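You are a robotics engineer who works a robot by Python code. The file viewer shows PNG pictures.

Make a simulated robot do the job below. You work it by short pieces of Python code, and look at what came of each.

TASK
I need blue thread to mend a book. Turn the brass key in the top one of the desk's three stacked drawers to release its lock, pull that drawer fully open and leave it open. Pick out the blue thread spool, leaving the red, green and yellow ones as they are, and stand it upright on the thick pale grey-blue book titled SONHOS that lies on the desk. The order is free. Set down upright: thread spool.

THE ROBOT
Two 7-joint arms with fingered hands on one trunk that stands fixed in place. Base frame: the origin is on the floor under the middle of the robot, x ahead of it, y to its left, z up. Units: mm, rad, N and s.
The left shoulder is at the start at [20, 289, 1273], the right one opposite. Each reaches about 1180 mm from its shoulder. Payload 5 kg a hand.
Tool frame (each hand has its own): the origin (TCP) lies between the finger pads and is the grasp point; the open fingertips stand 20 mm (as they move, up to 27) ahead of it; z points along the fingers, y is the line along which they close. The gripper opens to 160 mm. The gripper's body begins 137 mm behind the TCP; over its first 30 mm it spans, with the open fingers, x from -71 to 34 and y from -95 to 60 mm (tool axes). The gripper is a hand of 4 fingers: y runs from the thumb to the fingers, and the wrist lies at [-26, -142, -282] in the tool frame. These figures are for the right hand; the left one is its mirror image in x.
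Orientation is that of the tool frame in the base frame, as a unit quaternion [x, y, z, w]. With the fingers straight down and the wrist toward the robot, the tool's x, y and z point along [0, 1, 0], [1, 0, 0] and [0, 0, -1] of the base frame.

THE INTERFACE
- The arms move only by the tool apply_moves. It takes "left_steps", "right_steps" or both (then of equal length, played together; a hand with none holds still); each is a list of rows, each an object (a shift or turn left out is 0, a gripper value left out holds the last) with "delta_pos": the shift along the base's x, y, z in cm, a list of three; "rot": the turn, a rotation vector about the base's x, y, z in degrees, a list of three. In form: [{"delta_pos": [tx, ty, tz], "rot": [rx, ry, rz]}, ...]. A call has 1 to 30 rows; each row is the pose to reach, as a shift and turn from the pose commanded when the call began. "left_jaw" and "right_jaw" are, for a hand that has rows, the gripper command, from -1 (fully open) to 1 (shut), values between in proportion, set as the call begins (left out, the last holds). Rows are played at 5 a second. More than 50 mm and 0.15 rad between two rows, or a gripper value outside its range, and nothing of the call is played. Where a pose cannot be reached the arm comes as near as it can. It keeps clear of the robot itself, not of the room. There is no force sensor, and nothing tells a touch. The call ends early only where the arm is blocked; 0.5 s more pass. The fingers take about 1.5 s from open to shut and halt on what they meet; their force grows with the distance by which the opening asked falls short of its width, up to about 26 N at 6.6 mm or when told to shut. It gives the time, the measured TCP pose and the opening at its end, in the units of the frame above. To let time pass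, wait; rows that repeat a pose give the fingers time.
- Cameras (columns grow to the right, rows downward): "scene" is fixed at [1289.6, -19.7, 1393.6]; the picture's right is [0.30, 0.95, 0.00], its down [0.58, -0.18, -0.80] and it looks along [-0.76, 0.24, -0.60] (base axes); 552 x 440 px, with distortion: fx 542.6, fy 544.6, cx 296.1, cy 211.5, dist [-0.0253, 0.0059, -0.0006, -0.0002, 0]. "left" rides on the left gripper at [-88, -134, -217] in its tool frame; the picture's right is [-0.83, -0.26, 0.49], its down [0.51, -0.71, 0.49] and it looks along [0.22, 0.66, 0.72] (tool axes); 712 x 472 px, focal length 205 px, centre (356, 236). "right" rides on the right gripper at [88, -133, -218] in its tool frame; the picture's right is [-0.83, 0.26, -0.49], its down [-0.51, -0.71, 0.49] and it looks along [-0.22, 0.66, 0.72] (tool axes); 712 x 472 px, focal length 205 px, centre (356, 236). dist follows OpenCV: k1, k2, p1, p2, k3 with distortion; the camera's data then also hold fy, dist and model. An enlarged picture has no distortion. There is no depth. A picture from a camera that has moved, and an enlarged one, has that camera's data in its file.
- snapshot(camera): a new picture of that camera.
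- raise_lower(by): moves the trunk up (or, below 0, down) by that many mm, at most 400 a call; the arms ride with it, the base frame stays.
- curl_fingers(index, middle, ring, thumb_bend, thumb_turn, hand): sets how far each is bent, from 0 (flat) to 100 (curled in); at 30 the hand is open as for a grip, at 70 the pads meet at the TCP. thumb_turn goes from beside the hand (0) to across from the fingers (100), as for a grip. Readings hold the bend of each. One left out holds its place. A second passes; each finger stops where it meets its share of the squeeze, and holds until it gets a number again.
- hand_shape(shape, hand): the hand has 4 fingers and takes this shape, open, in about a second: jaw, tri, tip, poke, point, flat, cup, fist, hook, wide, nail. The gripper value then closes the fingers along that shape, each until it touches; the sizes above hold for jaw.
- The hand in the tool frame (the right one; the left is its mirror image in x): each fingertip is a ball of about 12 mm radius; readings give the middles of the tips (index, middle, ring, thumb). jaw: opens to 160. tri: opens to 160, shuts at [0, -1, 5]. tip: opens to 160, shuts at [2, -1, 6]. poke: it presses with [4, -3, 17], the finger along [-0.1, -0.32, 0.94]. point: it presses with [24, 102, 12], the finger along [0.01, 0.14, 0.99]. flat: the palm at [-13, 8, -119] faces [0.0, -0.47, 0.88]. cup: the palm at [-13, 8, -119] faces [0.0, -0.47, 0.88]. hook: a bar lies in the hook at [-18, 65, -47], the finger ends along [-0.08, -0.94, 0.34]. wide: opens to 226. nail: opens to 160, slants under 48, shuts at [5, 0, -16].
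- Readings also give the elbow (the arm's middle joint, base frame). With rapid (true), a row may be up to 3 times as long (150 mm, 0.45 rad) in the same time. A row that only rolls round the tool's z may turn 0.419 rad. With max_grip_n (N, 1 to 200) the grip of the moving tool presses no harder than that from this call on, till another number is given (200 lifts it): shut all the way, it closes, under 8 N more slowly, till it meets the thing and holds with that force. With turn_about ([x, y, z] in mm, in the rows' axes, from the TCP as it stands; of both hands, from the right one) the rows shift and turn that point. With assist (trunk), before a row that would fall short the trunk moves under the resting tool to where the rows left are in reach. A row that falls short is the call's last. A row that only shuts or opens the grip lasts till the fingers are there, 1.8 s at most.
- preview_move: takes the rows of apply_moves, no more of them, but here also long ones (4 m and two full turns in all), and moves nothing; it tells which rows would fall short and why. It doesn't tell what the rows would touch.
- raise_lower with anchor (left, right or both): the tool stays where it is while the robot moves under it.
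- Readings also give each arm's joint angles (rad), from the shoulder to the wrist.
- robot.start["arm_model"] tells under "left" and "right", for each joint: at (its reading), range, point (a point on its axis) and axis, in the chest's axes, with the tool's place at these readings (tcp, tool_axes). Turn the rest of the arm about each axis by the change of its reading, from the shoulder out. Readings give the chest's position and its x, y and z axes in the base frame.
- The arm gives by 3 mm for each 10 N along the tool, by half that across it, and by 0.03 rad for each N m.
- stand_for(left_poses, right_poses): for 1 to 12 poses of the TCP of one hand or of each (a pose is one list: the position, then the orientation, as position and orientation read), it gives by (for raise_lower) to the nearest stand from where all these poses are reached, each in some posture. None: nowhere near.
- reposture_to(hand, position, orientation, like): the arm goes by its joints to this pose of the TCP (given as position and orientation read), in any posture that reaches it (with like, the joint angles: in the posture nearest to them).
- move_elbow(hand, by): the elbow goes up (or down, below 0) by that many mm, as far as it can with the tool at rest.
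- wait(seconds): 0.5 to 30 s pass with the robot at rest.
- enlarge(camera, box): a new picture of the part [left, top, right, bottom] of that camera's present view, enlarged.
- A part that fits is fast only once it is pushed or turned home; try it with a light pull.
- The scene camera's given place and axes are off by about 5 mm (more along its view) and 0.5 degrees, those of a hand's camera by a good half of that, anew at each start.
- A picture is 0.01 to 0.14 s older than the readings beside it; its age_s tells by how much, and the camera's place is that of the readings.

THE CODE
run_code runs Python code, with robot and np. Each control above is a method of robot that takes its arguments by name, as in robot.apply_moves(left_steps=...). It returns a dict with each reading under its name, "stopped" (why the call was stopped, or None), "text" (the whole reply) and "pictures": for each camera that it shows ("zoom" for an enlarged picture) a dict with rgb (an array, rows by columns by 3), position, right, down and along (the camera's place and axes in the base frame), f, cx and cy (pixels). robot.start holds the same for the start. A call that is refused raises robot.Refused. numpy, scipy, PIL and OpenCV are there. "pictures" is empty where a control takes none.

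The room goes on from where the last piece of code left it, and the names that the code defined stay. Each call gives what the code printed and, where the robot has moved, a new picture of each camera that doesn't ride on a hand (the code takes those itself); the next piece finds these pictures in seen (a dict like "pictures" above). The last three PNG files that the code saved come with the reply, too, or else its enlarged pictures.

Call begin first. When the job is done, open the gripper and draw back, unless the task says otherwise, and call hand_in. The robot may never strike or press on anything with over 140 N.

Request:
begin()

```text
The code runs in /workdir/runs/start0.
time_s: 0.0
left_position: [707.4, 465.8, 967.2]
left_orientation: [0.707, 0.708, -0.002, 0.0]
left_width: 159.7
left_shape: jaw
left_bend: [30.0, 30.0, 30.0, 30.0, 97.0]
left_fingertips: [[-11.5, 90.7, 4.5], [19.3, 91.5, 5.9], [47.6, 92.5, -0.1], [0.3, -92.8, 2.3]]
left_joint angles: [2.489, 0.424, -0.127, 1.854, -0.349, 0.044, -0.094]
left_elbow: [292.8, 480.0, 1575.1]
right_position: [705.5, -131.9, 1028.9]
right_orientation: [0.708, 0.707, -0.001, 0.0]
right_width: 159.6
right_shape: jaw
right_bend: [30.0, 30.0, 30.0, 30.0, 97.0]
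right_fingertips: [[10.5, 91.0, 5.4], [-19.3, 91.8, 6.0], [-47.8, 92.8, -0.3], [-0.1, -93.2, 3.6]]
right_joint angles: [2.592, -0.26, 0.096, 1.923, 0.817, -0.003, -0.539]
right_elbow: [274.4, -171.0, 1624.7]
trunk travel left (down, up): [-275.0, 415.0]
chest position: [9.4, 2.9, 1272.4]
chest axes: [[1.0, -0.0004, -0.0076], [0.0004, 1.0, -0.0025], [0.0076, 0.0025, 1.0]]
at 0 s; pictures: scene
```

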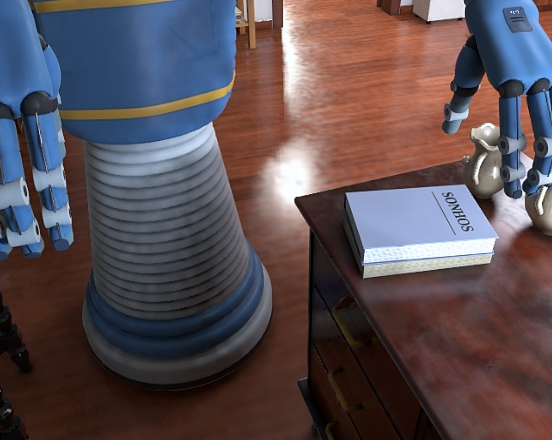

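```python
from PIL import Image
import cv2
def save(p,name,scale=1):
    im=Image.fromarray(np.asarray(p['rgb']).astype(np.uint8))
    if scale!=1: im=im.resize((int(im.width*scale),int(im.height*scale)),Image.LANCZOS)
    im.save(name)
print(robot.start.keys())
print(robot.start['arm_model'])
L=robot.snapshot(camera='left'); R=robot.snapshot(camera='right')
print(L['text']); 
save(L['pictures']['left'],'l.png',1.5); save(R['pictures']['right'],'r.png',1.5)
save(robot.start['pictures']['scene'],'s.png',2)
for p in (L['pictures']['left'],R['pictures']['right'],robot.start['pictures']['scene']):
    print({k:v for k,v in p.items() if k!='rgb'})
```

```text
dict_keys(['stopped', 'text', 'time_s', 'left_position', 'left_orientation', 'left_width', 'left_shape', 'left_bend', 'left_fingertips', 'left_joint angles', 'left_elbow', 'right_position', 'right_orientation', 'right_width', 'right_shape', 'right_bend', 'right_fingertips', 'right_joint angles', 'right_elbow', 'trunk travel left (down, up)', 'chest position', 'chest axes', 'pictures', 'arm_model'])
{'left': {'at': [2.48901, 0.42359, -0.12758, 1.85284, -0.34819, 0.04311, -0.0939], 'range': [[-1.15192, 2.96706], [-0.40143, 2.56563], [-2.56563, 2.56563], [0.03491, 2.51327], [-2.86234, 2.86234], [-2.00713, 2.00713], [-3.00197, 3.00197]], 'point': [[10.4, 205.0, 1.5], [10.4, 285.9, 1.7], [83.9, 340.8, 99.6], [281.8, 472.9, 305.9], [383.8, 487.6, 216.2], [546.2, 487.3, -12.7], [579.9, 487.5, -56.2]], 'axis': [[0.0, -1.0, -0.0025], [-0.799, -0.0015, 0.6013], [-0.5481, -0.4092, -0.7295], [-0.3468, 0.9048, -0.247], [-0.5784, 0.0009, 0.8157], [0.074, -0.9958, 0.0536], [-0.613, -0.003, 0.7901]], 'slides': [False, False, False, False, False, False, False], 'tcp': [692.6, 462.0, -292.8], 'tool_axes': [[0.0001, 1.0, 0.0038], [0.9999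, -0.0001, 0.014], [0.014, 0.0038, -0.9999]]}, 'right': {'at': [2.59112, -0.25936, 0.09669, 1.92283, 0.81629, -0.00349, -0.53913], 'range': [[-1.15192, 2.96706], [-0.40143, 2.56563], [-2.56563, 2.56563], [0.03491, 2.51327], [-2.86234, 2.86234], [-2.00713, 2.00713], [-3.00197, 3.00197]], 'point': [[10.4, -211.4, 0.5], [10.4, -292.3, 0.3], [77.4, -258.1, 111.4], [262.8, -175.2, 352.1], [370.4, -165.7, 268.5], [543.2, -165.4, 47.4], [576.9, -165.2, 3.9]], 'axis': [[0.0, -1.0, -0.0025], [0.8562, 0.0013, -0.5167], [0.4994, 0.2543, 0.8282], [-0.2146, 0.9625, -0.1662], [0.6156, 0.0012, -0.788], [-0.4055, -0.8569, -0.3181], [0.6133, 0.003, -0.7899]], 'slides': [False, False, False, False, False, False, False], 'tcp': [689.7, -137.9, -232.4], 'tool_axes': [[0.0, 1.0, 0.0038], [0.9999, 0.0, 0.0144], [0.0144, 0.0038, -0.9999]]}}
taken
{'position': array([ 574.7,  378.7, 1183.6]), 'right': array([-0.2593, -0.8353, -0.4847]), 'down': array([-0.7087,  0.5055, -0.4921]), 'along': array([ 0.6561,  0.2158, -0.7231]), 'f': 205.2, 'cx': 356.0, 'cy': 236.0, 'age_s': 0.027}
{'position': array([ 571.2,  -45. , 1246.8]), 'right': array([ 0.2576, -0.834 ,  0.488 ]), 'down': array([-0.7098, -0.506 , -0.4901]), 'along': array([ 0.6557, -0.2201, -0.7223]), 'f': 205.2, 'cx': 356.0, 'cy': 236.0, 'age_s': 0.04}
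{'position': array([1289.6,  -19.7, 1393.6]), 'right': array([0.3029, 0.953 , 0.    ]), 'down': array([ 0.5752, -0.1828, -0.7973]), 'along': array([-0.7599,  0.2415, -0.6035]), 'f': 542.6, 'cx': 296.1, 'cy': 211.5, 'fy': 544.6, 'dist': array([-0.0253,  0.0059, -0.0006, -0.0002,  0.    ]), 'model': 'radial', 'age_s': 0.081}
at 0 s; pictures: l.png, r.png, s.png
```

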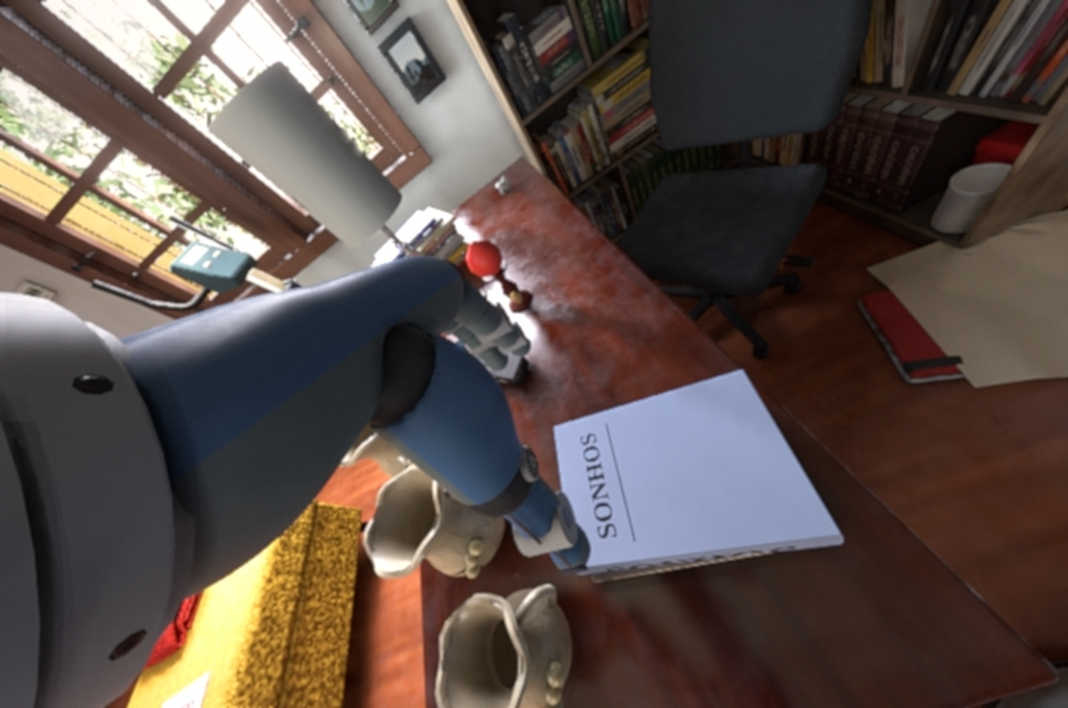

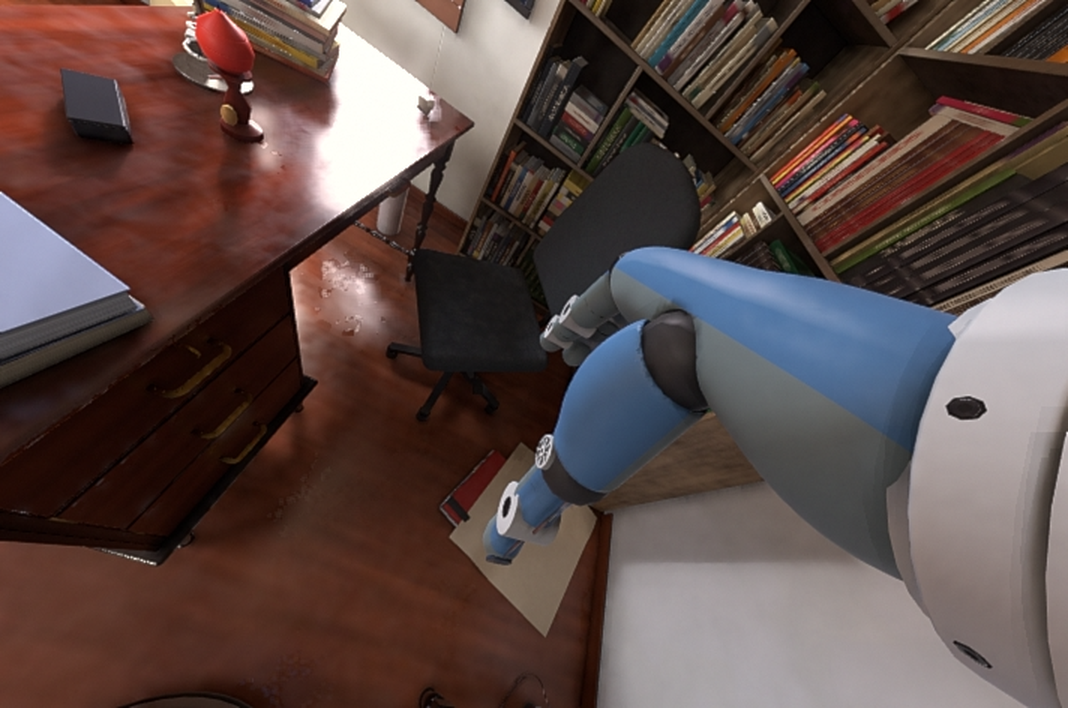

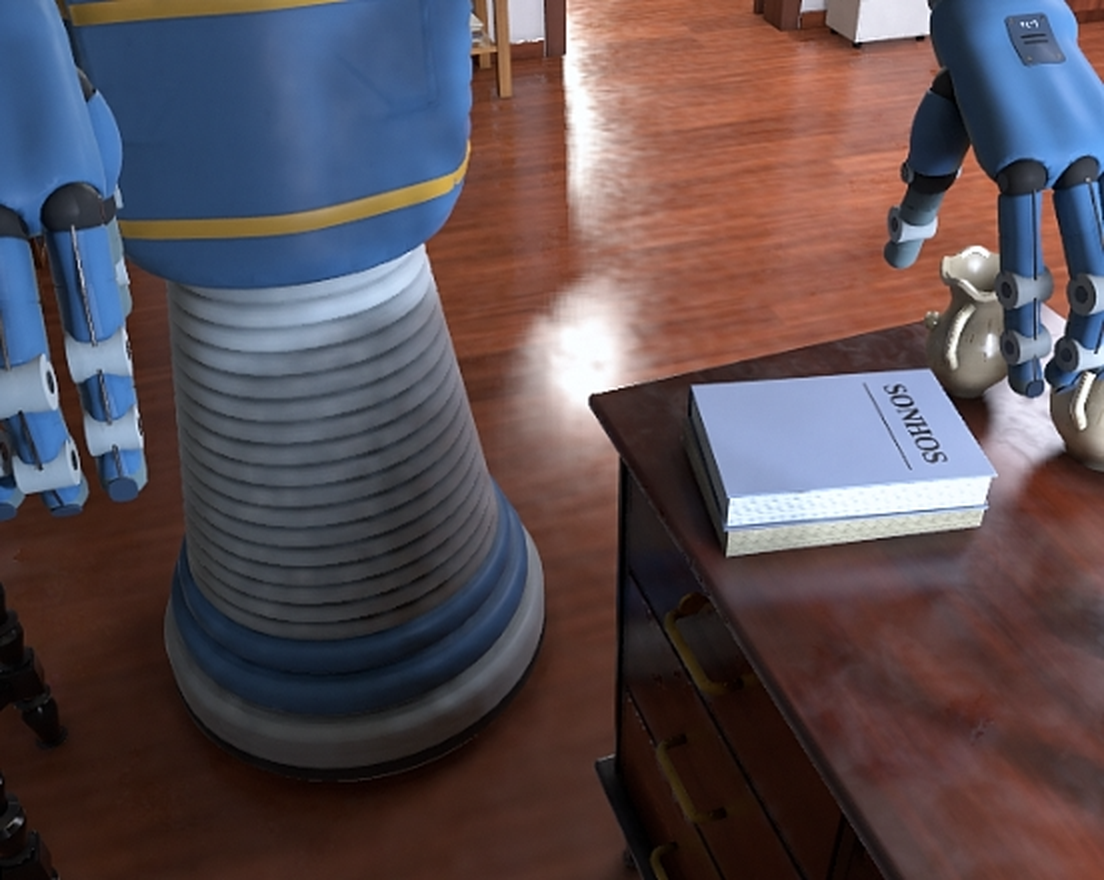

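```python
z1=robot.enlarge(camera='scene',box=[290,260,420,390])['pictures']['zoom']
z2=robot.enlarge(camera='right',box=[70,190,210,330])['pictures']['zoom']
def gam(p,name,g=0.55,scale=1):
    a=(np.asarray(p['rgb'])/255.)**g*255
    im=Image.fromarray(a.astype(np.uint8))
    if scale!=1: im=im.resize((int(im.width*scale),int(im.height*scale)),Image.LANCZOS)
    im.save(name)
gam(z1,'z1.png');gam(z2,'z2.png')
for p in (z1,z2): print(p['rgb'].shape,{k:v for k,v in p.items() if k!='rgb'})
```

```text
(443, 552, 3) {'position': array([1289.6,  -19.7, 1393.6]), 'right': array([0.3029, 0.953 , 0.    ]), 'down': array([ 0.5752, -0.1828, -0.7973]), 'along': array([-0.7599,  0.2415, -0.6035]), 'f': 1843.7, 'cx': 74.8, 'cy': -164.5, 'age_s': 0.081}
(472, 712, 3) {'position': array([ 571.2,  -45. , 1246.8]), 'right': array([ 0.2576, -0.834 ,  0.488 ]), 'down': array([-0.7098, -0.506 , -0.4901]), 'along': array([ 0.6557, -0.2201, -0.7223]), 'f': 691.7, 'cx': 1084.2, 'cy': 155.1, 'age_s': 0.04}
at 0 s; pictures: z1.png, z2.png
```

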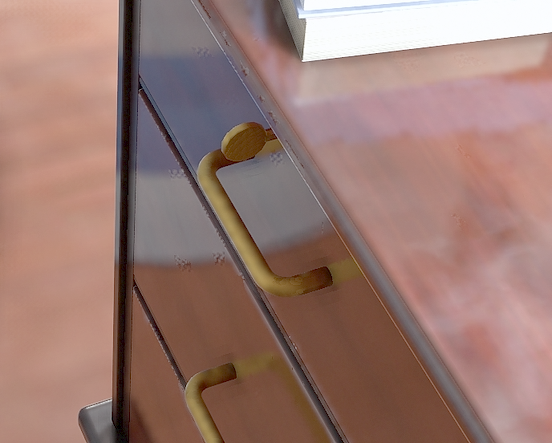

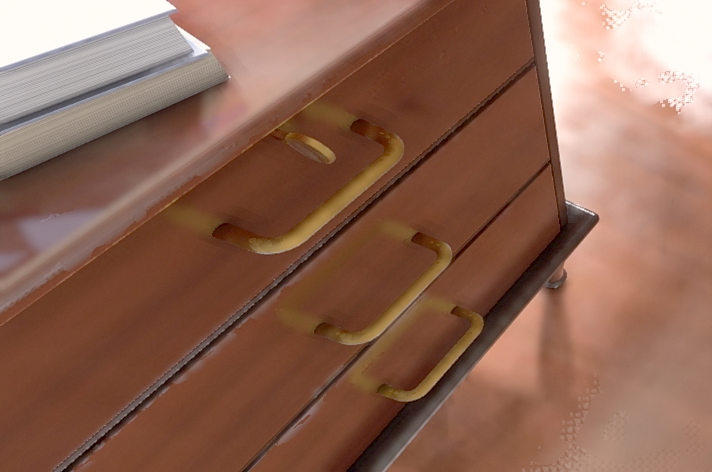

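```python
from scipy.spatial.transform import Rotation as Rot
np.set_printoptions(precision=2,suppress=True,linewidth=160)
def ray(p,u,v):
    if 'dist' in p and p.get('dist') is not None:
        K=np.array([[p['f'],0,p['cx']],[0,p.get('fy',p['f']),p['cy']],[0,0,1]])
        x,y=cv2.undistortPoints(np.array([[[u,v]]],float),K,np.array(p['dist'],float))[0,0]
    else:
        x=(u-p['cx'])/p['f'];y=(v-p['cy'])/p['f']
    d=np.array(p['along'])+x*np.array(p['right'])+y*np.array(p['down'])
    return np.array(p['position'],float),d/np.linalg.norm(d)
def tri(*obs):
    A=np.zeros((3,3));b=np.zeros(3);rs=[]
    for p,u,v in obs:
        o,d=ray(p,u,v);M=np.eye(3)-np.outer(d,d);A+=M;b+=M@o;rs.append((o,M))
    X=np.linalg.solve(A,b)
    return X,np.array([np.linalg.norm(M@(X-o)) for o,M in rs])
def proj(p,X):
    d=np.array(X,float)-np.array(p['position'])
    x=d@np.array(p['right'])/(d@np.array(p['along']));y=d@np.array(p['down'])/(d@np.array(p['along']))
    if 'dist' in p and p.get('dist') is not None:
        k1,k2,p1,p2,k3=p['dist'];r2=x*x+y*y;s=1+k1*r2+k2*r2*r2
        x,y=x*s+2*p1*x*y+p2*(r2+2*x*x),y*s+p1*(r2+2*y*y)+2*p2*x*y
    return np.array([p['cx']+p['f']*x,p['cy']+p.get('fy',p['f'])*y])
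def hit(p,u,v,axis,val):
    o,d=ray(p,u,v);return o+d*(val-o[axis])/d[axis]
S0=robot.start['pictures']['scene'];L0=L['pictures']['left'];R0=R['pictures']['right']
print('key',tri((z1,244,141),(z2,310,148)))
print('h far base',tri((z1,328,276),(z2,356,126)))
print('h2 near base',tri((z1,233,371),(z2,318,329)))
print('book far right',tri((S0,727/2,498/2),(R0,129/1.5,290/1.5),(L0,742/1.5,370/1.5)))
print('book near right',tri((S0,691/2,386/2),(L0,843/1.5,540/1.5)))
print('book far left',tri((S0,997/2,475/2),(L0,554/1.5,426/1.5)))
print('desk corner',tri((S0,590/2,397/2),(L0,1057/1.5,675/1.5)))
print('lower book far right',tri((S0,726/2,556/2),(R0,150/1.5,320/1.5)))
```

```text
key (array([722.21, 245.66, 737.6 ]), array([0.93, 0.93]))
h far base (array([765.69, 275.48, 676.49]), array([1.58, 1.58]))
h2 near base (array([676.05, 271.6 , 489.02]), array([1.31, 1.31]))
book far right (array([718.17, 273.01, 839.71]), array([2.26, 3.01, 2.83]))
book near right (array([566.24, 304.2 , 837.89]), array([1.96, 1.96]))
book far left (array([759.13, 486.95, 843.62]), array([1.14, 1.14]))
desk corner (array([468.47, 241.3 , 771.8 ]), array([2.48, 2.48]))
lower book far right (array([721.23, 273.68, 782.64]), array([0.14, 0.14]))
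at 0 s; pictures: none, as the robot has not moved
```

```python
for uv in [(590,400),(700,575),(800,740),(880,878)]:
    print('scene edge',hit(S0,uv[0]/2,uv[1]/2,2,775))
for uv in [(473,124),(290,255),(150,357),(0,462)]:
    print('right edge',hit(R0,uv[0]/1.5,uv[1]/1.5,2,775))
for uv in [(1057,672),(780,405),(525,158)]:
    print('left edge',hit(L0,uv[0]/1.5,uv[1]/1.5,2,775))
print('handle near base',hit(z2,216,231,2,677))
print('handle bar',hit(z2,320,214,2,677),hit(z2,370,172,2,677),hit(z1,215,195,2,677),hit(z1,250,258,2,677))
for uv in [(0,600),(30,690),(50,740),(20,850)]:
    print('chair leg?',hit(S0,uv[0]/2,uv[1]/2,2,0))
print(robot.start['text'])
```

```text
scene edge [474.88 236.98 775.  ]
scene edge [727.64 249.18 775.  ]
scene edge [894.9  254.87 775.  ]
scene edge [1001.62  256.41  775.  ]
right edge [1753.89  291.86  775.  ]
right edge [908.27 254.38 775.  ]
right edge [686.83 242.99 775.  ]
right edge [560.29 239.36 775.  ]
left edge [471.97 243.25 775.  ]
left edge [688.31 252.55 775.  ]
left edge [1726.39  294.34  775.  ]
handle near base [675.62 271.45 677.  ]
handle bar [707.03 242.8  677.  ] [742.57 244.31 677.  ] [699.76 243.09 677.  ] [743.36 244.78 677.  ]
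chair leg? [-289.85 -612.81    0.  ]
chair leg? [ -60.75 -544.08    0.  ]
chair leg? [  52.45 -505.75    0.  ]
chair leg? [ 238.93 -532.84   -0.  ]
time_s: 0.0
left_position: [707.4, 465.8, 967.2]
left_orientation: [0.707, 0.708, -0.002, 0.0]
left_width: 159.7
left_shape: jaw
left_bend: [30.0, 30.0, 30.0, 30.0, 97.0]
left_fingertips: [[-11.5, 90.7, 4.5], [19.3, 91.5, 5.9], [47.6, 92.5, -0.1], [0.3, -92.8, 2.3]]
left_joint angles: [2.489, 0.424, -0.127, 1.854, -0.349, 0.044, -0.094]
left_elbow: [292.8, 480.0, 1575.1]
right_position: [705.5, -131.9, 1028.9]
right_orientation: [0.708, 0.707, -0.001, 0.0]
right_width: 159.6
right_shape: jaw
right_bend: [30.0, 30.0, 30.0, 30.0, 97.0]
right_fingertips: [[10.5, 91.0, 5.4], [-19.3, 91.8, 6.0], [-47.8, 92.8, -0.3], [-0.1, -93.2, 3.6]]
right_joint angles: [2.592, -0.26, 0.096, 1.923, 0.817, -0.003, -0.539]
right_elbow: [274.4, -171.0, 1624.7]
trunk travel left (down, up): [-275.0, 415.0]
chest position: [9.4, 2.9, 1272.4]
chest axes: [[1.0, -0.0004, -0.0076], [0.0004, 1.0, -0.0025], [0.0076, 0.0025, 1.0]]
at 0 s; pictures: none, as the robot has not moved
```

```python
for nm,uv in dict(corner=(605,512),wall=(595,700),wheel=(422,413),wheel2=(392,350),wheel3=(492,407),sm=(430,700)).items():
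    print(nm,hit(R0,uv[0]/1.5,uv[1]/1.5,2,0))
print('seat',hit(R0,425/1.5,368/1.5,2,470),hit(R0,545/1.5,368/1.5,2,470))
cmd={}
last={}
def upd(r):
    for k,v in r.items():
        if k not in('pictures','text'): last[k]=v
upd(robot.start)
def meas(h): return np.array(last[h+'_position'],float),Rot.from_quat(last[h+'_orientation'])
def sync(h): cmd[h]=meas(h)
sync('left');sync('right')
def RM(y,z):
    z=np.array(z,float);z/=np.linalg.norm(z);y=np.array(y,float);y-=z*(y@z);y/=np.linalg.norm(y)
    return Rot.from_matrix(np.column_stack([np.cross(y,z),y,z]))
def rows_for(h,poses):
    p0,r0=cmd[h]
    return [dict(delta_pos=((np.array(p)-p0)/10).tolist(),rot=np.degrees((r*r0.inv()).as_rotvec()).tolist()) for p,r in poses]
def interp(a,b,step=30,astep=0.10):
    (p0,r0),(p1,r1)=a,b
    p1=np.array(p1,float);rv=(r1*r0.inv()).as_rotvec()
    n=max(1,int(np.ceil(max(np.linalg.norm(p1-p0)/step,np.linalg.norm(rv)/astep))))
    return [(p0+(p1-p0)*i/n,Rot.from_rotvec(rv*i/n)*r0) for i in range(1,n+1)]
def rep(h):
    p,r=meas(h);cp,cr=cmd[h]
    print(h,'t',last['time_s'],'pos',p,'err',p-cp,'rerr',np.degrees((r*cr.inv()).as_rotvec()),'w',last[h+'_width'],'q',last[h+'_joint angles'],'elb',last[h+'_elbow'],'chest z',last['chest position'][2])
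def play(h,poses,jaw=None,quiet=False,**kw):
    for i in range(0,len(poses),30):
        ch=poses[i:i+30]
        a={h+'_steps':rows_for(h,ch)}
        if jaw is not None:a[h+'_jaw']=jaw
        r=robot.apply_moves(**a,**kw);upd(r)
        cmd[h]=(np.array(ch[-1][0],float),ch[-1][1])
        if r['stopped']:
            print('STOPPED',r['stopped']);print(r['text']);rep(h);sync(h);return r
    if not quiet:rep(h)
    return r
def go(h,p,r=None,step=30,astep=0.10,jaw=None,**kw):
    if r is None:r=cmd[h][1]
    return play(h,interp(cmd[h],(p,r),step,astep),jaw,**kw)
def prev(h,poses):
    r=robot.preview_move(**{h+'_steps':rows_for(h,poses)});print(r['text']);return r
th=np.radians(2.35)
U=np.array([np.cos(th),np.sin(th),0]);N=np.array([-np.sin(th),np.cos(th),0]);Z=np.array([0,0,1.])
K=np.array([722.2,245.7,737.6])
Rk=RM(U,N)
P1=(K-N*200,Rk)
prev('right',[P1,(K,Rk)]+[(K,Rot.from_rotvec(N*np.radians(a))*Rk) for a in (45,90,135,180)])
prev('right',[P1,(K,Rk)]+[(K,Rot.from_rotvec(N*np.radians(a))*Rk) for a in (-45,-90,-135)])
```

```text
corner [ 1078.95 -1018.08     0.  ]
wall [  474.62 -1056.19     0.  ]
wheel [1105.53  -62.09    0.  ]
wheel2 [1294.7   181.86    0.  ]
wheel3 [1282.68 -321.16    0.  ]
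sm [ 372.47 -484.64    0.  ]
seat [1021.83   -0.78  470.  ] [1247.02 -336.55  470.  ]
right hand would fall short: row 5, 6 (row 5: the arm is stretched; short by 1.0 mm and 0.576 rad; no clear posture reaches the last pose from here; with assist the robot looks for a place from which the rows are in reach)
right fingertips at the last pose, as now bent (base frame): [[629.0, 245.0, 728.0], [628.0, 246.0, 758.0], [628.0, 240.0, 787.0], [813.0, 251.0, 739.0]]
right hand would fall short: row 3, 4, 5 (row 3: the arm is stretched; short by 1.0 mm and 0.559 rad; no clear posture reaches the last pose from here; with assist the robot looks for a place from which the rows are in reach)
right fingertips at the last pose, as now bent (base frame): [[648.0, 246.0, 796.0], [669.0, 248.0, 818.0], [689.0, 242.0, 839.0], [786.0, 250.0, 674.0]]
at 0 s; pictures: scene
```

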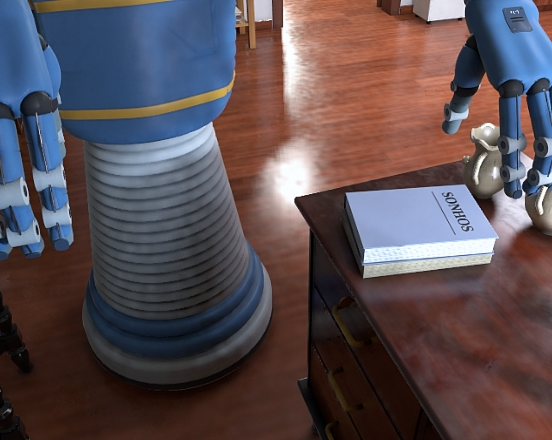

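```python
p,r=cmd['left']
go('left',p+np.array([-60,0,260]))
go('right',cmd['right'][0]+np.array([0,0,100]))
r=robot.raise_lower(by=-200);upd(r);sync('left');sync('right');rep('left');rep('right')
for sh in ('tip',):
    r=robot.hand_shape(shape=sh,hand='right');upd(r);print(sh,last['right_bend'],last['right_fingertips'],last['right_width'])
for j in (0.6,1):
    play('right',[cmd['right']]*3,jaw=j,quiet=True);print(j,last['right_bend'],last['right_fingertips'],last['right_width'])
save(robot.snapshot(camera='right')['pictures']['right'],'r.png',1.5)
save(robot.snapshot(camera='left')['pictures']['left'],'l.png',1.5)
```

```text
left t 2.5 pos [ 648.8  467.1 1226.4] err [ 1.4  1.3 -0.8] rerr [-0.    0.   -0.08] w 159.7 q [2.979, 0.333, -0.202, 1.859, -0.18, -0.428, -0.218] elb [121.9, 442.8, 1683.9] chest z 1272.6
right t 4.8 pos [ 704.8 -133.5 1131.6] err [-0.7 -1.6  2.7] rerr [ 0.    0.16 -0.  ] w 159.7 q [2.751, -0.351, 0.009, 1.873, 0.702, -0.26, -0.375] elb [213.7, -134.3, 1647.3] chest z 1273.3
left t 7.9 pos [ 649.4  466.9 1026.4] err [0. 0. 0.] rerr [0. 0. 0.] w 159.7 q [2.976, 0.333, -0.201, 1.854, -0.18, -0.431, -0.216] elb [121.3, 442.4, 1484.1] chest z 1073.5
right t 7.9 pos [ 705.5 -134.   931.2] err [0. 0. 0.] rerr [0. 0. 0.] w 159.7 q [2.749, -0.342, 0.012, 1.866, 0.667, -0.26, -0.346] elb [214.3, -137.3, 1452.0] chest z 1073.5
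tip [30.0, 90.0, 94.0, 30.0, 97.0] [[1.6, 91.3, 3.8], [-16.3, -5.3, -67.2], [-45.0, -11.3, -83.6], [-0.1, -93.2, 3.6]] 159.6
0.6 [61.0, 93.0, 95.0, 62.0, 100.0] [[1.4, 26.7, 6.1], [-16.5, -5.2, -73.3], [-45.1, -11.0, -86.1], [0.2, -30.2, 4.2]] 31.9
1 [70.0, 97.0, 99.0, 71.0, 100.0] [[5.1, 7.3, 6.5], [-16.2, -7.0, -84.6], [-44.9, -9.9, -96.4], [-0.4, -11.2, 3.3]] 0.0
at 14 s; pictures: scene, r.png, l.png
```

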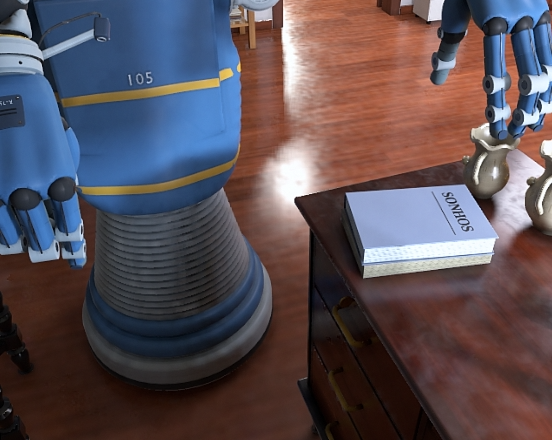

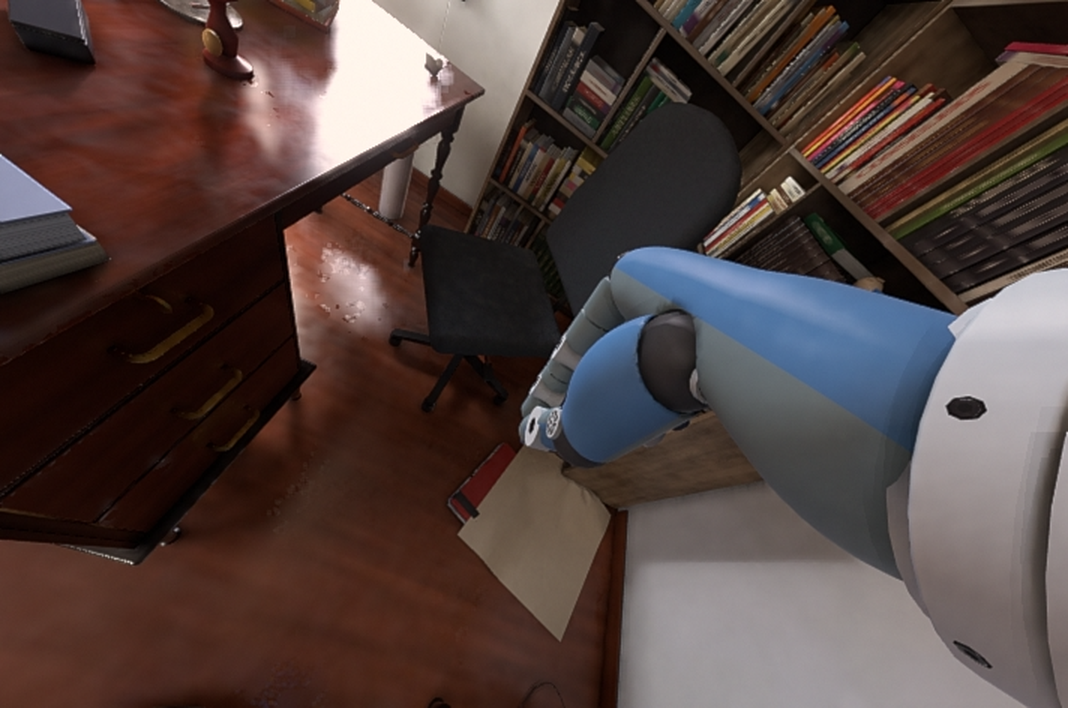

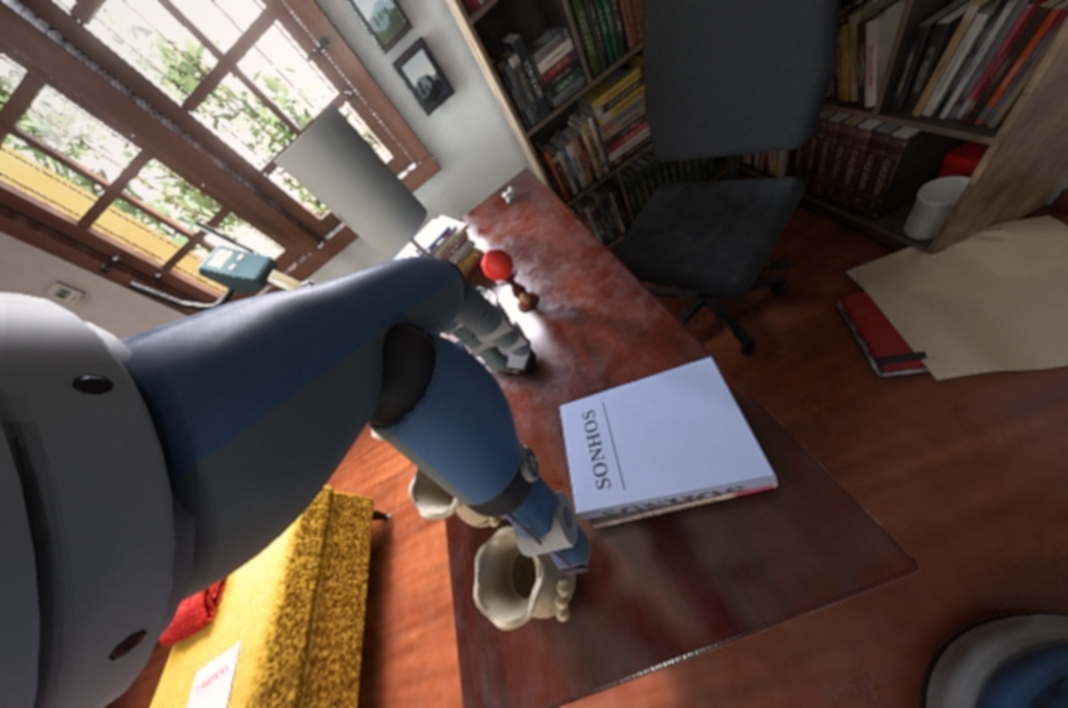

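```python
P1=(K-N*150,Rk)
prev('right',[P1,(K,Rk)]+[(K,Rot.from_rotvec(N*np.radians(a))*Rk) for a in (45,90,135,180)])
prev('right',[P1,(K,Rk)]+[(K,Rot.from_rotvec(N*np.radians(a))*Rk) for a in (-45,-90,-135)])
go('right',*P1,jaw=0.5)
A1=robot.snapshot(camera='right')['pictures']['right'];gam(A1,'r.png',0.7,1.5)
u,v=proj(A1,K);print(u,v)
a1=robot.enlarge(camera='right',box=[int(u-60),int(v-40),int(u+60),int(v+40)])['pictures']['zoom'];gam(a1,'z1.png')
```

```text
right hand would fall short: row 6 (row 6: the arm is stretched; short by 1.0 mm and 0.942 rad; no clear posture reaches the last pose from here; it does with the tool turned by [0.0, 0.0, -0.524] rad about the base axes; with assist the robot looks for a place from which the rows are in reach)
right fingertips at the last pose, as now bent (base frame): [[715.0, 252.0, 732.0], [732.0, 162.0, 753.0], [736.0, 150.0, 782.0], [733.0, 250.0, 737.0]]
right hand would fall short: row 4, 5 (row 4: the arm is stretched; short by 1.0 mm and 0.419 rad; no clear posture reaches the last pose from here; with assist the robot looks for a place from which the rows are in reach)
right fingertips at the last pose, as now bent (base frame): [[713.0, 252.0, 738.0], [741.0, 162.0, 744.0], [765.0, 152.0, 761.0], [729.0, 250.0, 729.0]]
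right t 18.4 pos [727.5  94.7 736.1] err [-0.85 -1.13 -1.5 ] rerr [-0.23 -0.12  0.06] w 36.3 q [0.703, 0.501, 2.051, 1.482, -0.159, -0.168, -0.585] elb [295.4, -474.5, 774.2] chest z 1073.4
316.5438226798844 307.3091297290977
at 18 s; pictures: scene, r.png, z1.png
```

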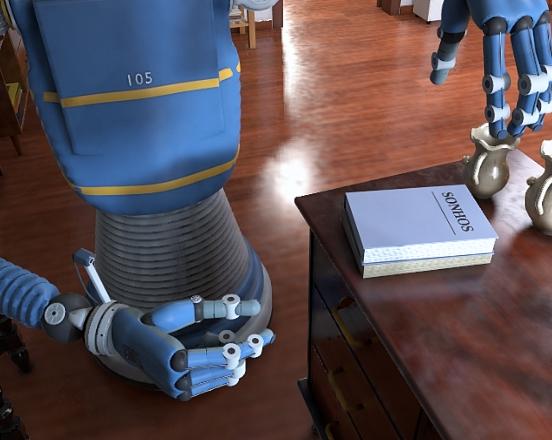

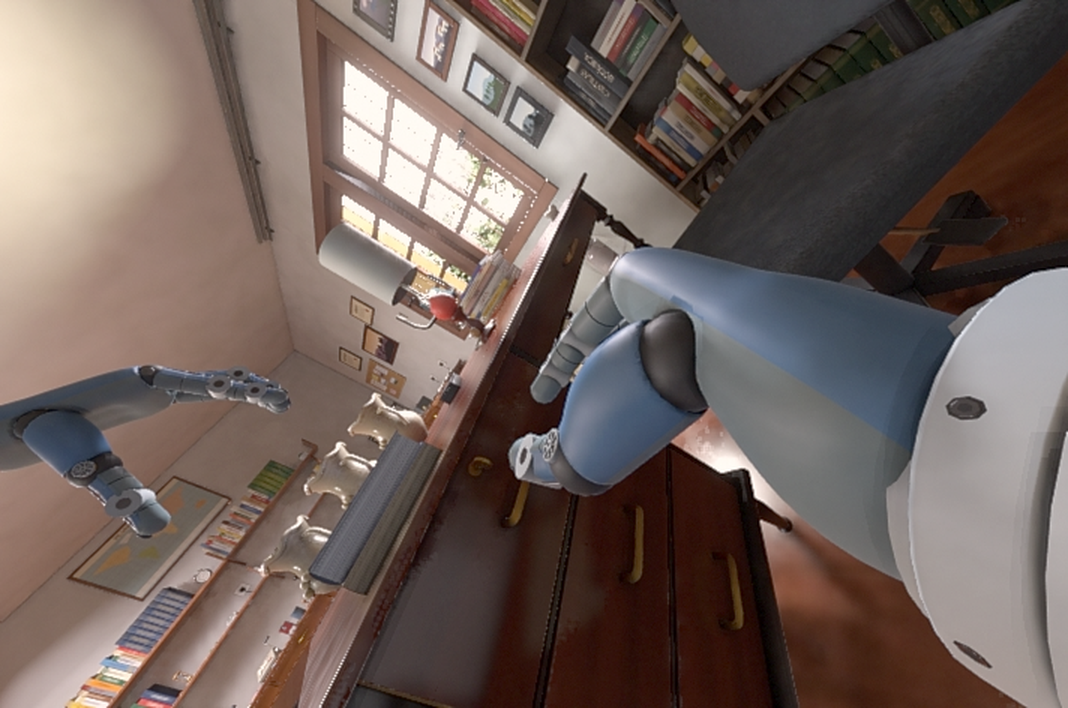

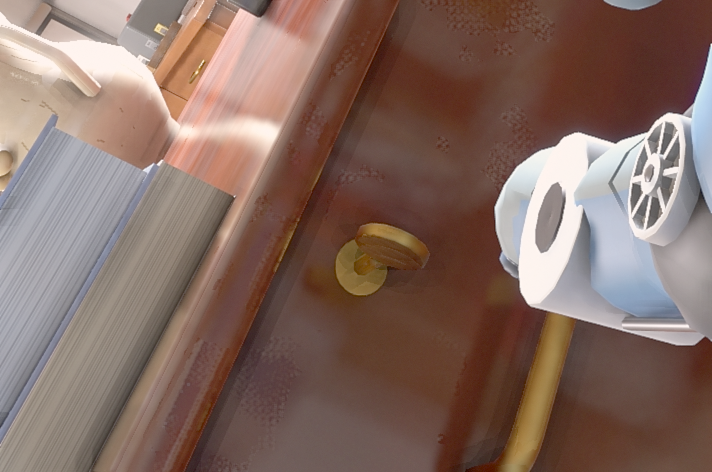

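```python
def level(p,X,f=1500,W=900,H=700,up=(0,0,1)):
    o=np.array(p['position'],float);al=np.array(X,float)-o;al/=np.linalg.norm(al)
    ri=np.cross(al,up);ri/=np.linalg.norm(ri);dn=np.cross(al,ri)
    uu,vv=np.meshgrid(np.arange(W),np.arange(H))
    d=al+((uu-W/2)/f)[...,None]*ri+((vv-H/2)/f)[...,None]*dn
    z=d@np.array(p['along']);z=np.where(z>1e-3,z,1e-3)
    mx=p['cx']+p['f']*(d@np.array(p['right']))/z;my=p['cy']+p.get('fy',p['f'])*(d@np.array(p['down']))/z
    im=cv2.remap(np.asarray(p['rgb']).astype(np.uint8),mx.astype(np.float32),my.astype(np.float32),cv2.INTER_CUBIC)
    return dict(rgb=im,position=o,right=ri,down=dn,along=al,f=f,cx=W/2,cy=H/2)
def zoom(cam,X,hw=60):
    p=robot.snapshot(camera=cam)['pictures'][cam]
    u,v=proj(p,X);H,W=p['rgb'].shape[:2];hh=hw*H/W
    u=min(max(u,hw),W-hw);v=min(max(v,hh),H-hh)
    return robot.enlarge(camera=cam,box=[int(u-hw),int(v-hh),int(u+hw),int(v+hh)])['pictures']['zoom']
go('right',K-N*100+U*130-Z*88,Rk)
a2=zoom('right',K);b2=level(a2,K,1600,700,600);gam(b2,'z1.png')
go('right',K-N*100-U*30-Z*88,Rk)
a3=zoom('right',K);b3=level(a3,K,1800,700,600);gam(b3,'z2.png')
b1=level(a1,K,1800,700,600);gam(b1,'z3.png')
print(a2['position'],a3['position'])
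```

```text
right t 20.3 pos [857.9 151.6 647. ] err [ 1.71  0.49 -2.6 ] rerr [ 0.4  -0.16  0.23] w 36.3 q [0.876, 0.044, 2.084, 0.529, -0.147, -0.646, -0.7] elb [375.7, -277.1, 800.3] chest z 1073.8
right t 22.7 pos [696.8 142.5 648.6] err [ 0.47 -2.05 -1.  ] rerr [ 0.23 -0.11  0.06] w 36.3 q [0.555, 0.353, 2.122, 1.339, -0.171, -0.244, -0.759] elb [261.8, -416.0, 718.3] chest z 1071.4
[733.8 -74.1 733.2] [572.  -80.7 734.1]
at 23 s; pictures: scene, z1.png, z2.png, z3.png
```

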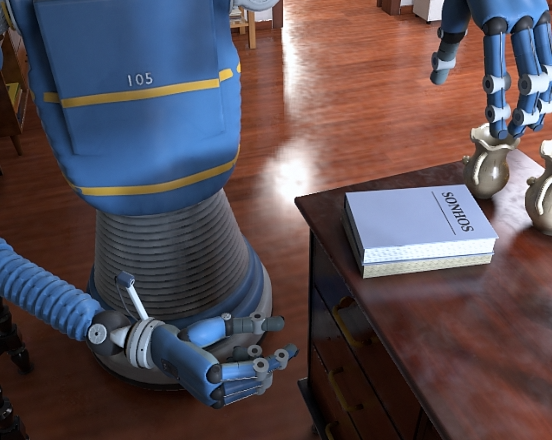

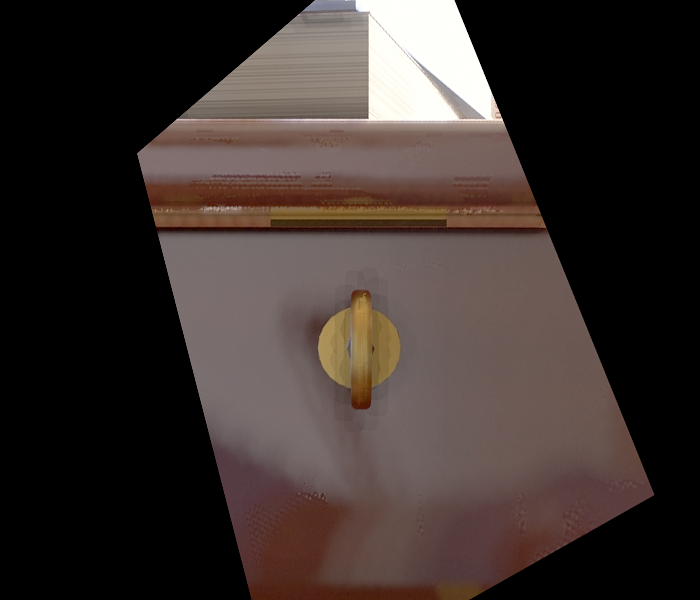

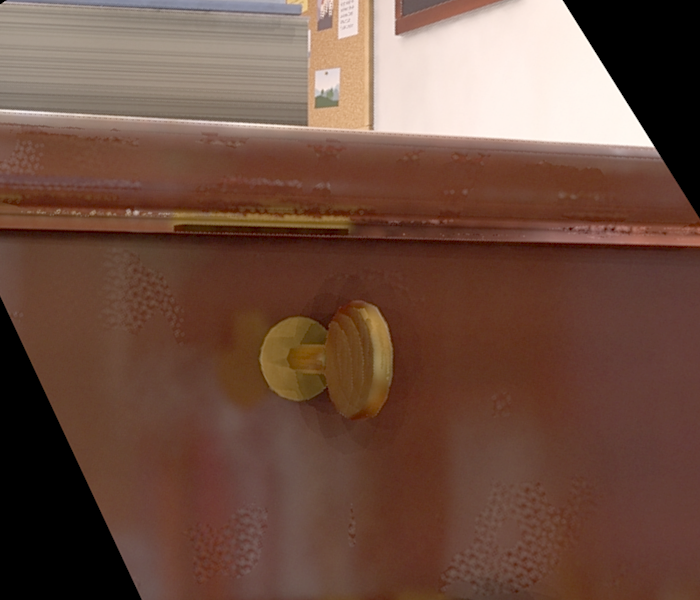

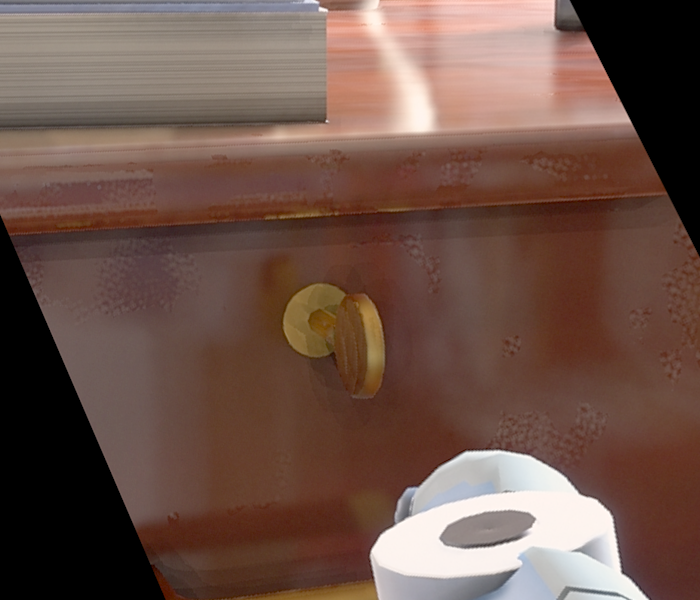

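```python
Kb,e=tri((b2,361,349.5),(b3,360,360),(b1,360,346));print('bow',Kb,e)
Ke,e=tri((b2,359,348),(b3,297,359),(b1,316,321));print('esc',Ke,e)
print('with far', tri((b2,361,349.5),(b3,360,360),(b1,360,346),(z2,310,148)))
print('strike',tri((b2,271,223),(b3,174,229)),tri((b2,447,223),(b3,349,232)))
print('book corner',tri((b2,369,12),(b3,309,14),(b1,327,12)))
print('edge under',hit(b2,360,207,1,247),hit(b2,360,120,1,247))
for p in (z1,z2): print(proj(p,Kb),proj(p,Ke))
# hand geometry view
def tips(h):
    p,r=meas(h);return p+r.apply(np.array(last[h+'_fingertips'],float))
go('right',K-N*70,Rk,jaw=0.6)
print(last['right_fingertips'],tips('right'))
def mark(p,pts,name,g=0.6,rad=None):
    a=((np.asarray(p['rgb'])/255.)**g*255).astype(np.uint8).copy()
    for X in pts:
        u,v=proj(p,X);cv2.drawMarker(a,(int(round(u)),int(round(v))),(255,0,0),cv2.MARKER_CROSS,10,1)
        if rad: cv2.circle(a,(int(round(u)),int(round(v))),int(rad*p['f']/((np.array(X)-p['position'])@p['along'])),(0,255,0),1)
    Image.fromarray(a).save(name)
T=tips('right')
a4=zoom('right',cmd['right'][0]+N*30,70);mark(a4,[T[0],T[3],Kb],'z1.png',rad=12)
s4=zoom('scene',cmd['right'][0]+N*20,60);mark(s4,[T[0],T[3],Kb],'z2.png',rad=12)
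```

```text
bow [724.46 245.74 726.71] [1.   1.1  0.15]
esc [723.01 274.68 726.32] [1.21 1.11 0.14]
with far (array([725.44, 250.  , 726.43]), array([1.67, 1.28, 0.85, 0.82]))
strike (array([702.14, 294.46, 754.81]), array([1.26, 1.26])) (array([742.65, 290.57, 754.63]), array([1.11, 1.11]))
book corner (array([725.27, 272.92, 799.82]), array([0.79, 0.66, 0.16]))
edge under [724.16 247.   756.31] [724.17 247.   773.82]
[243.08 160.87] [296.88 146.01]
[317.6  153.42] [262.09 130.46]
right t 24.0 pos [726.5 174.7 737.2] err [ 1.43 -1.06 -0.4 ] rerr [ 0.06  0.06 -0.11] w 31.0 q [0.717, 0.365, 2.032, 1.431, -0.129, -0.089, -0.66] elb [312.9, -417.9, 757.8] chest z 1071.4
[[2.7, 28.5, 7.6], [-16.5, -6.8, -74.2], [-45.3, -10.2, -86.7], [-0.1, -28.1, 5.4]] [[754.68 183.4  739.88]
 [722.58 100.31 720.63]
 [719.64  87.71 691.82]
 [698.21 179.   737.13]]
at 24 s; pictures: scene, z1.png, z2.png
```

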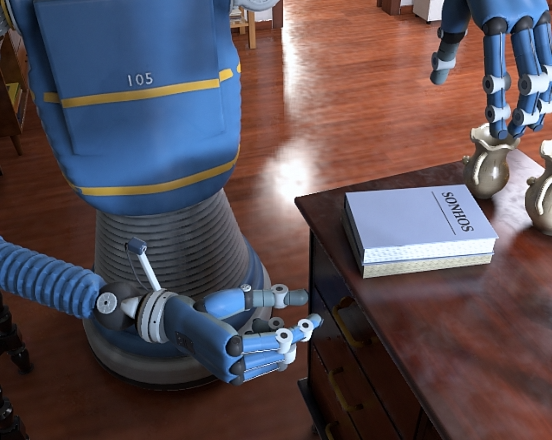

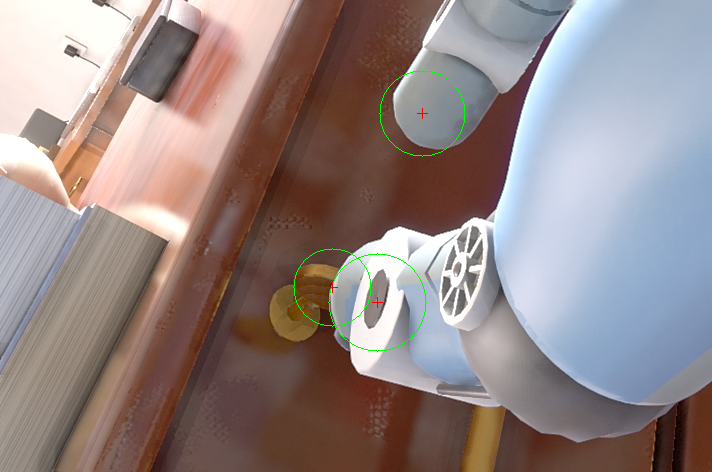

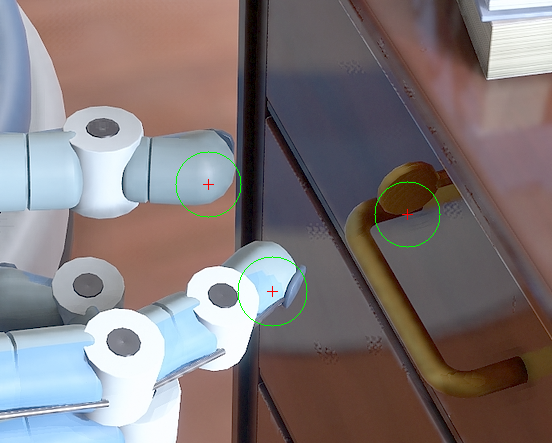

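```python
def Rkey(a): return Rot.from_rotvec(N*np.radians(a))*Rk
go('right',Kb-N*120,Rkey(90),jaw=0.3)
a5=zoom('right',Kb,50);b5=level(a5,Kb,1800,700,600);gam(b5,'z1.png')
go('right',Kb-N*120,Rkey(45))
a6=zoom('right',Kb,50);b6=level(a6,Kb,1800,700,600);gam(b6,'z2.png')
go('right',Kb-N*120,Rkey(-45))
a7=zoom('right',Kb,50);b7=level(a7,Kb,1800,700,600);gam(b7,'z3.png')
```

```text
right t 27.9 pos [730.5 126.4 725.9] err [ 1.12  0.56 -0.81] rerr [-0.33  0.16 -0.08] w 53.8 q [1.862, 0.07, 0.422, 1.299, 0.789, -0.737, 0.953] elb [457.1, -307.3, 1170.5] chest z 1071.8
right t 30.0 pos [730.2 126.3 725.8] err [ 0.82  0.46 -0.91] rerr [-0.44 -0.37  0.01] w 53.8 q [1.41, 0.508, 1.204, 1.559, 0.642, -0.003, -0.134] elb [418.9, -480.3, 1000.0] chest z 1072.3
right t 33.8 pos [728.  126.3 725. ] err [-1.38  0.46 -1.71] rerr [ 0.22 -0.1  -0.34] w 53.8 q [0.67, 0.208, 2.203, 0.953, 0.014, -0.883, -1.543] elb [312.2, -354.4, 741.6] chest z 1071.1
at 34 s; pictures: scene, z1.png, z2.png, z3.png
```

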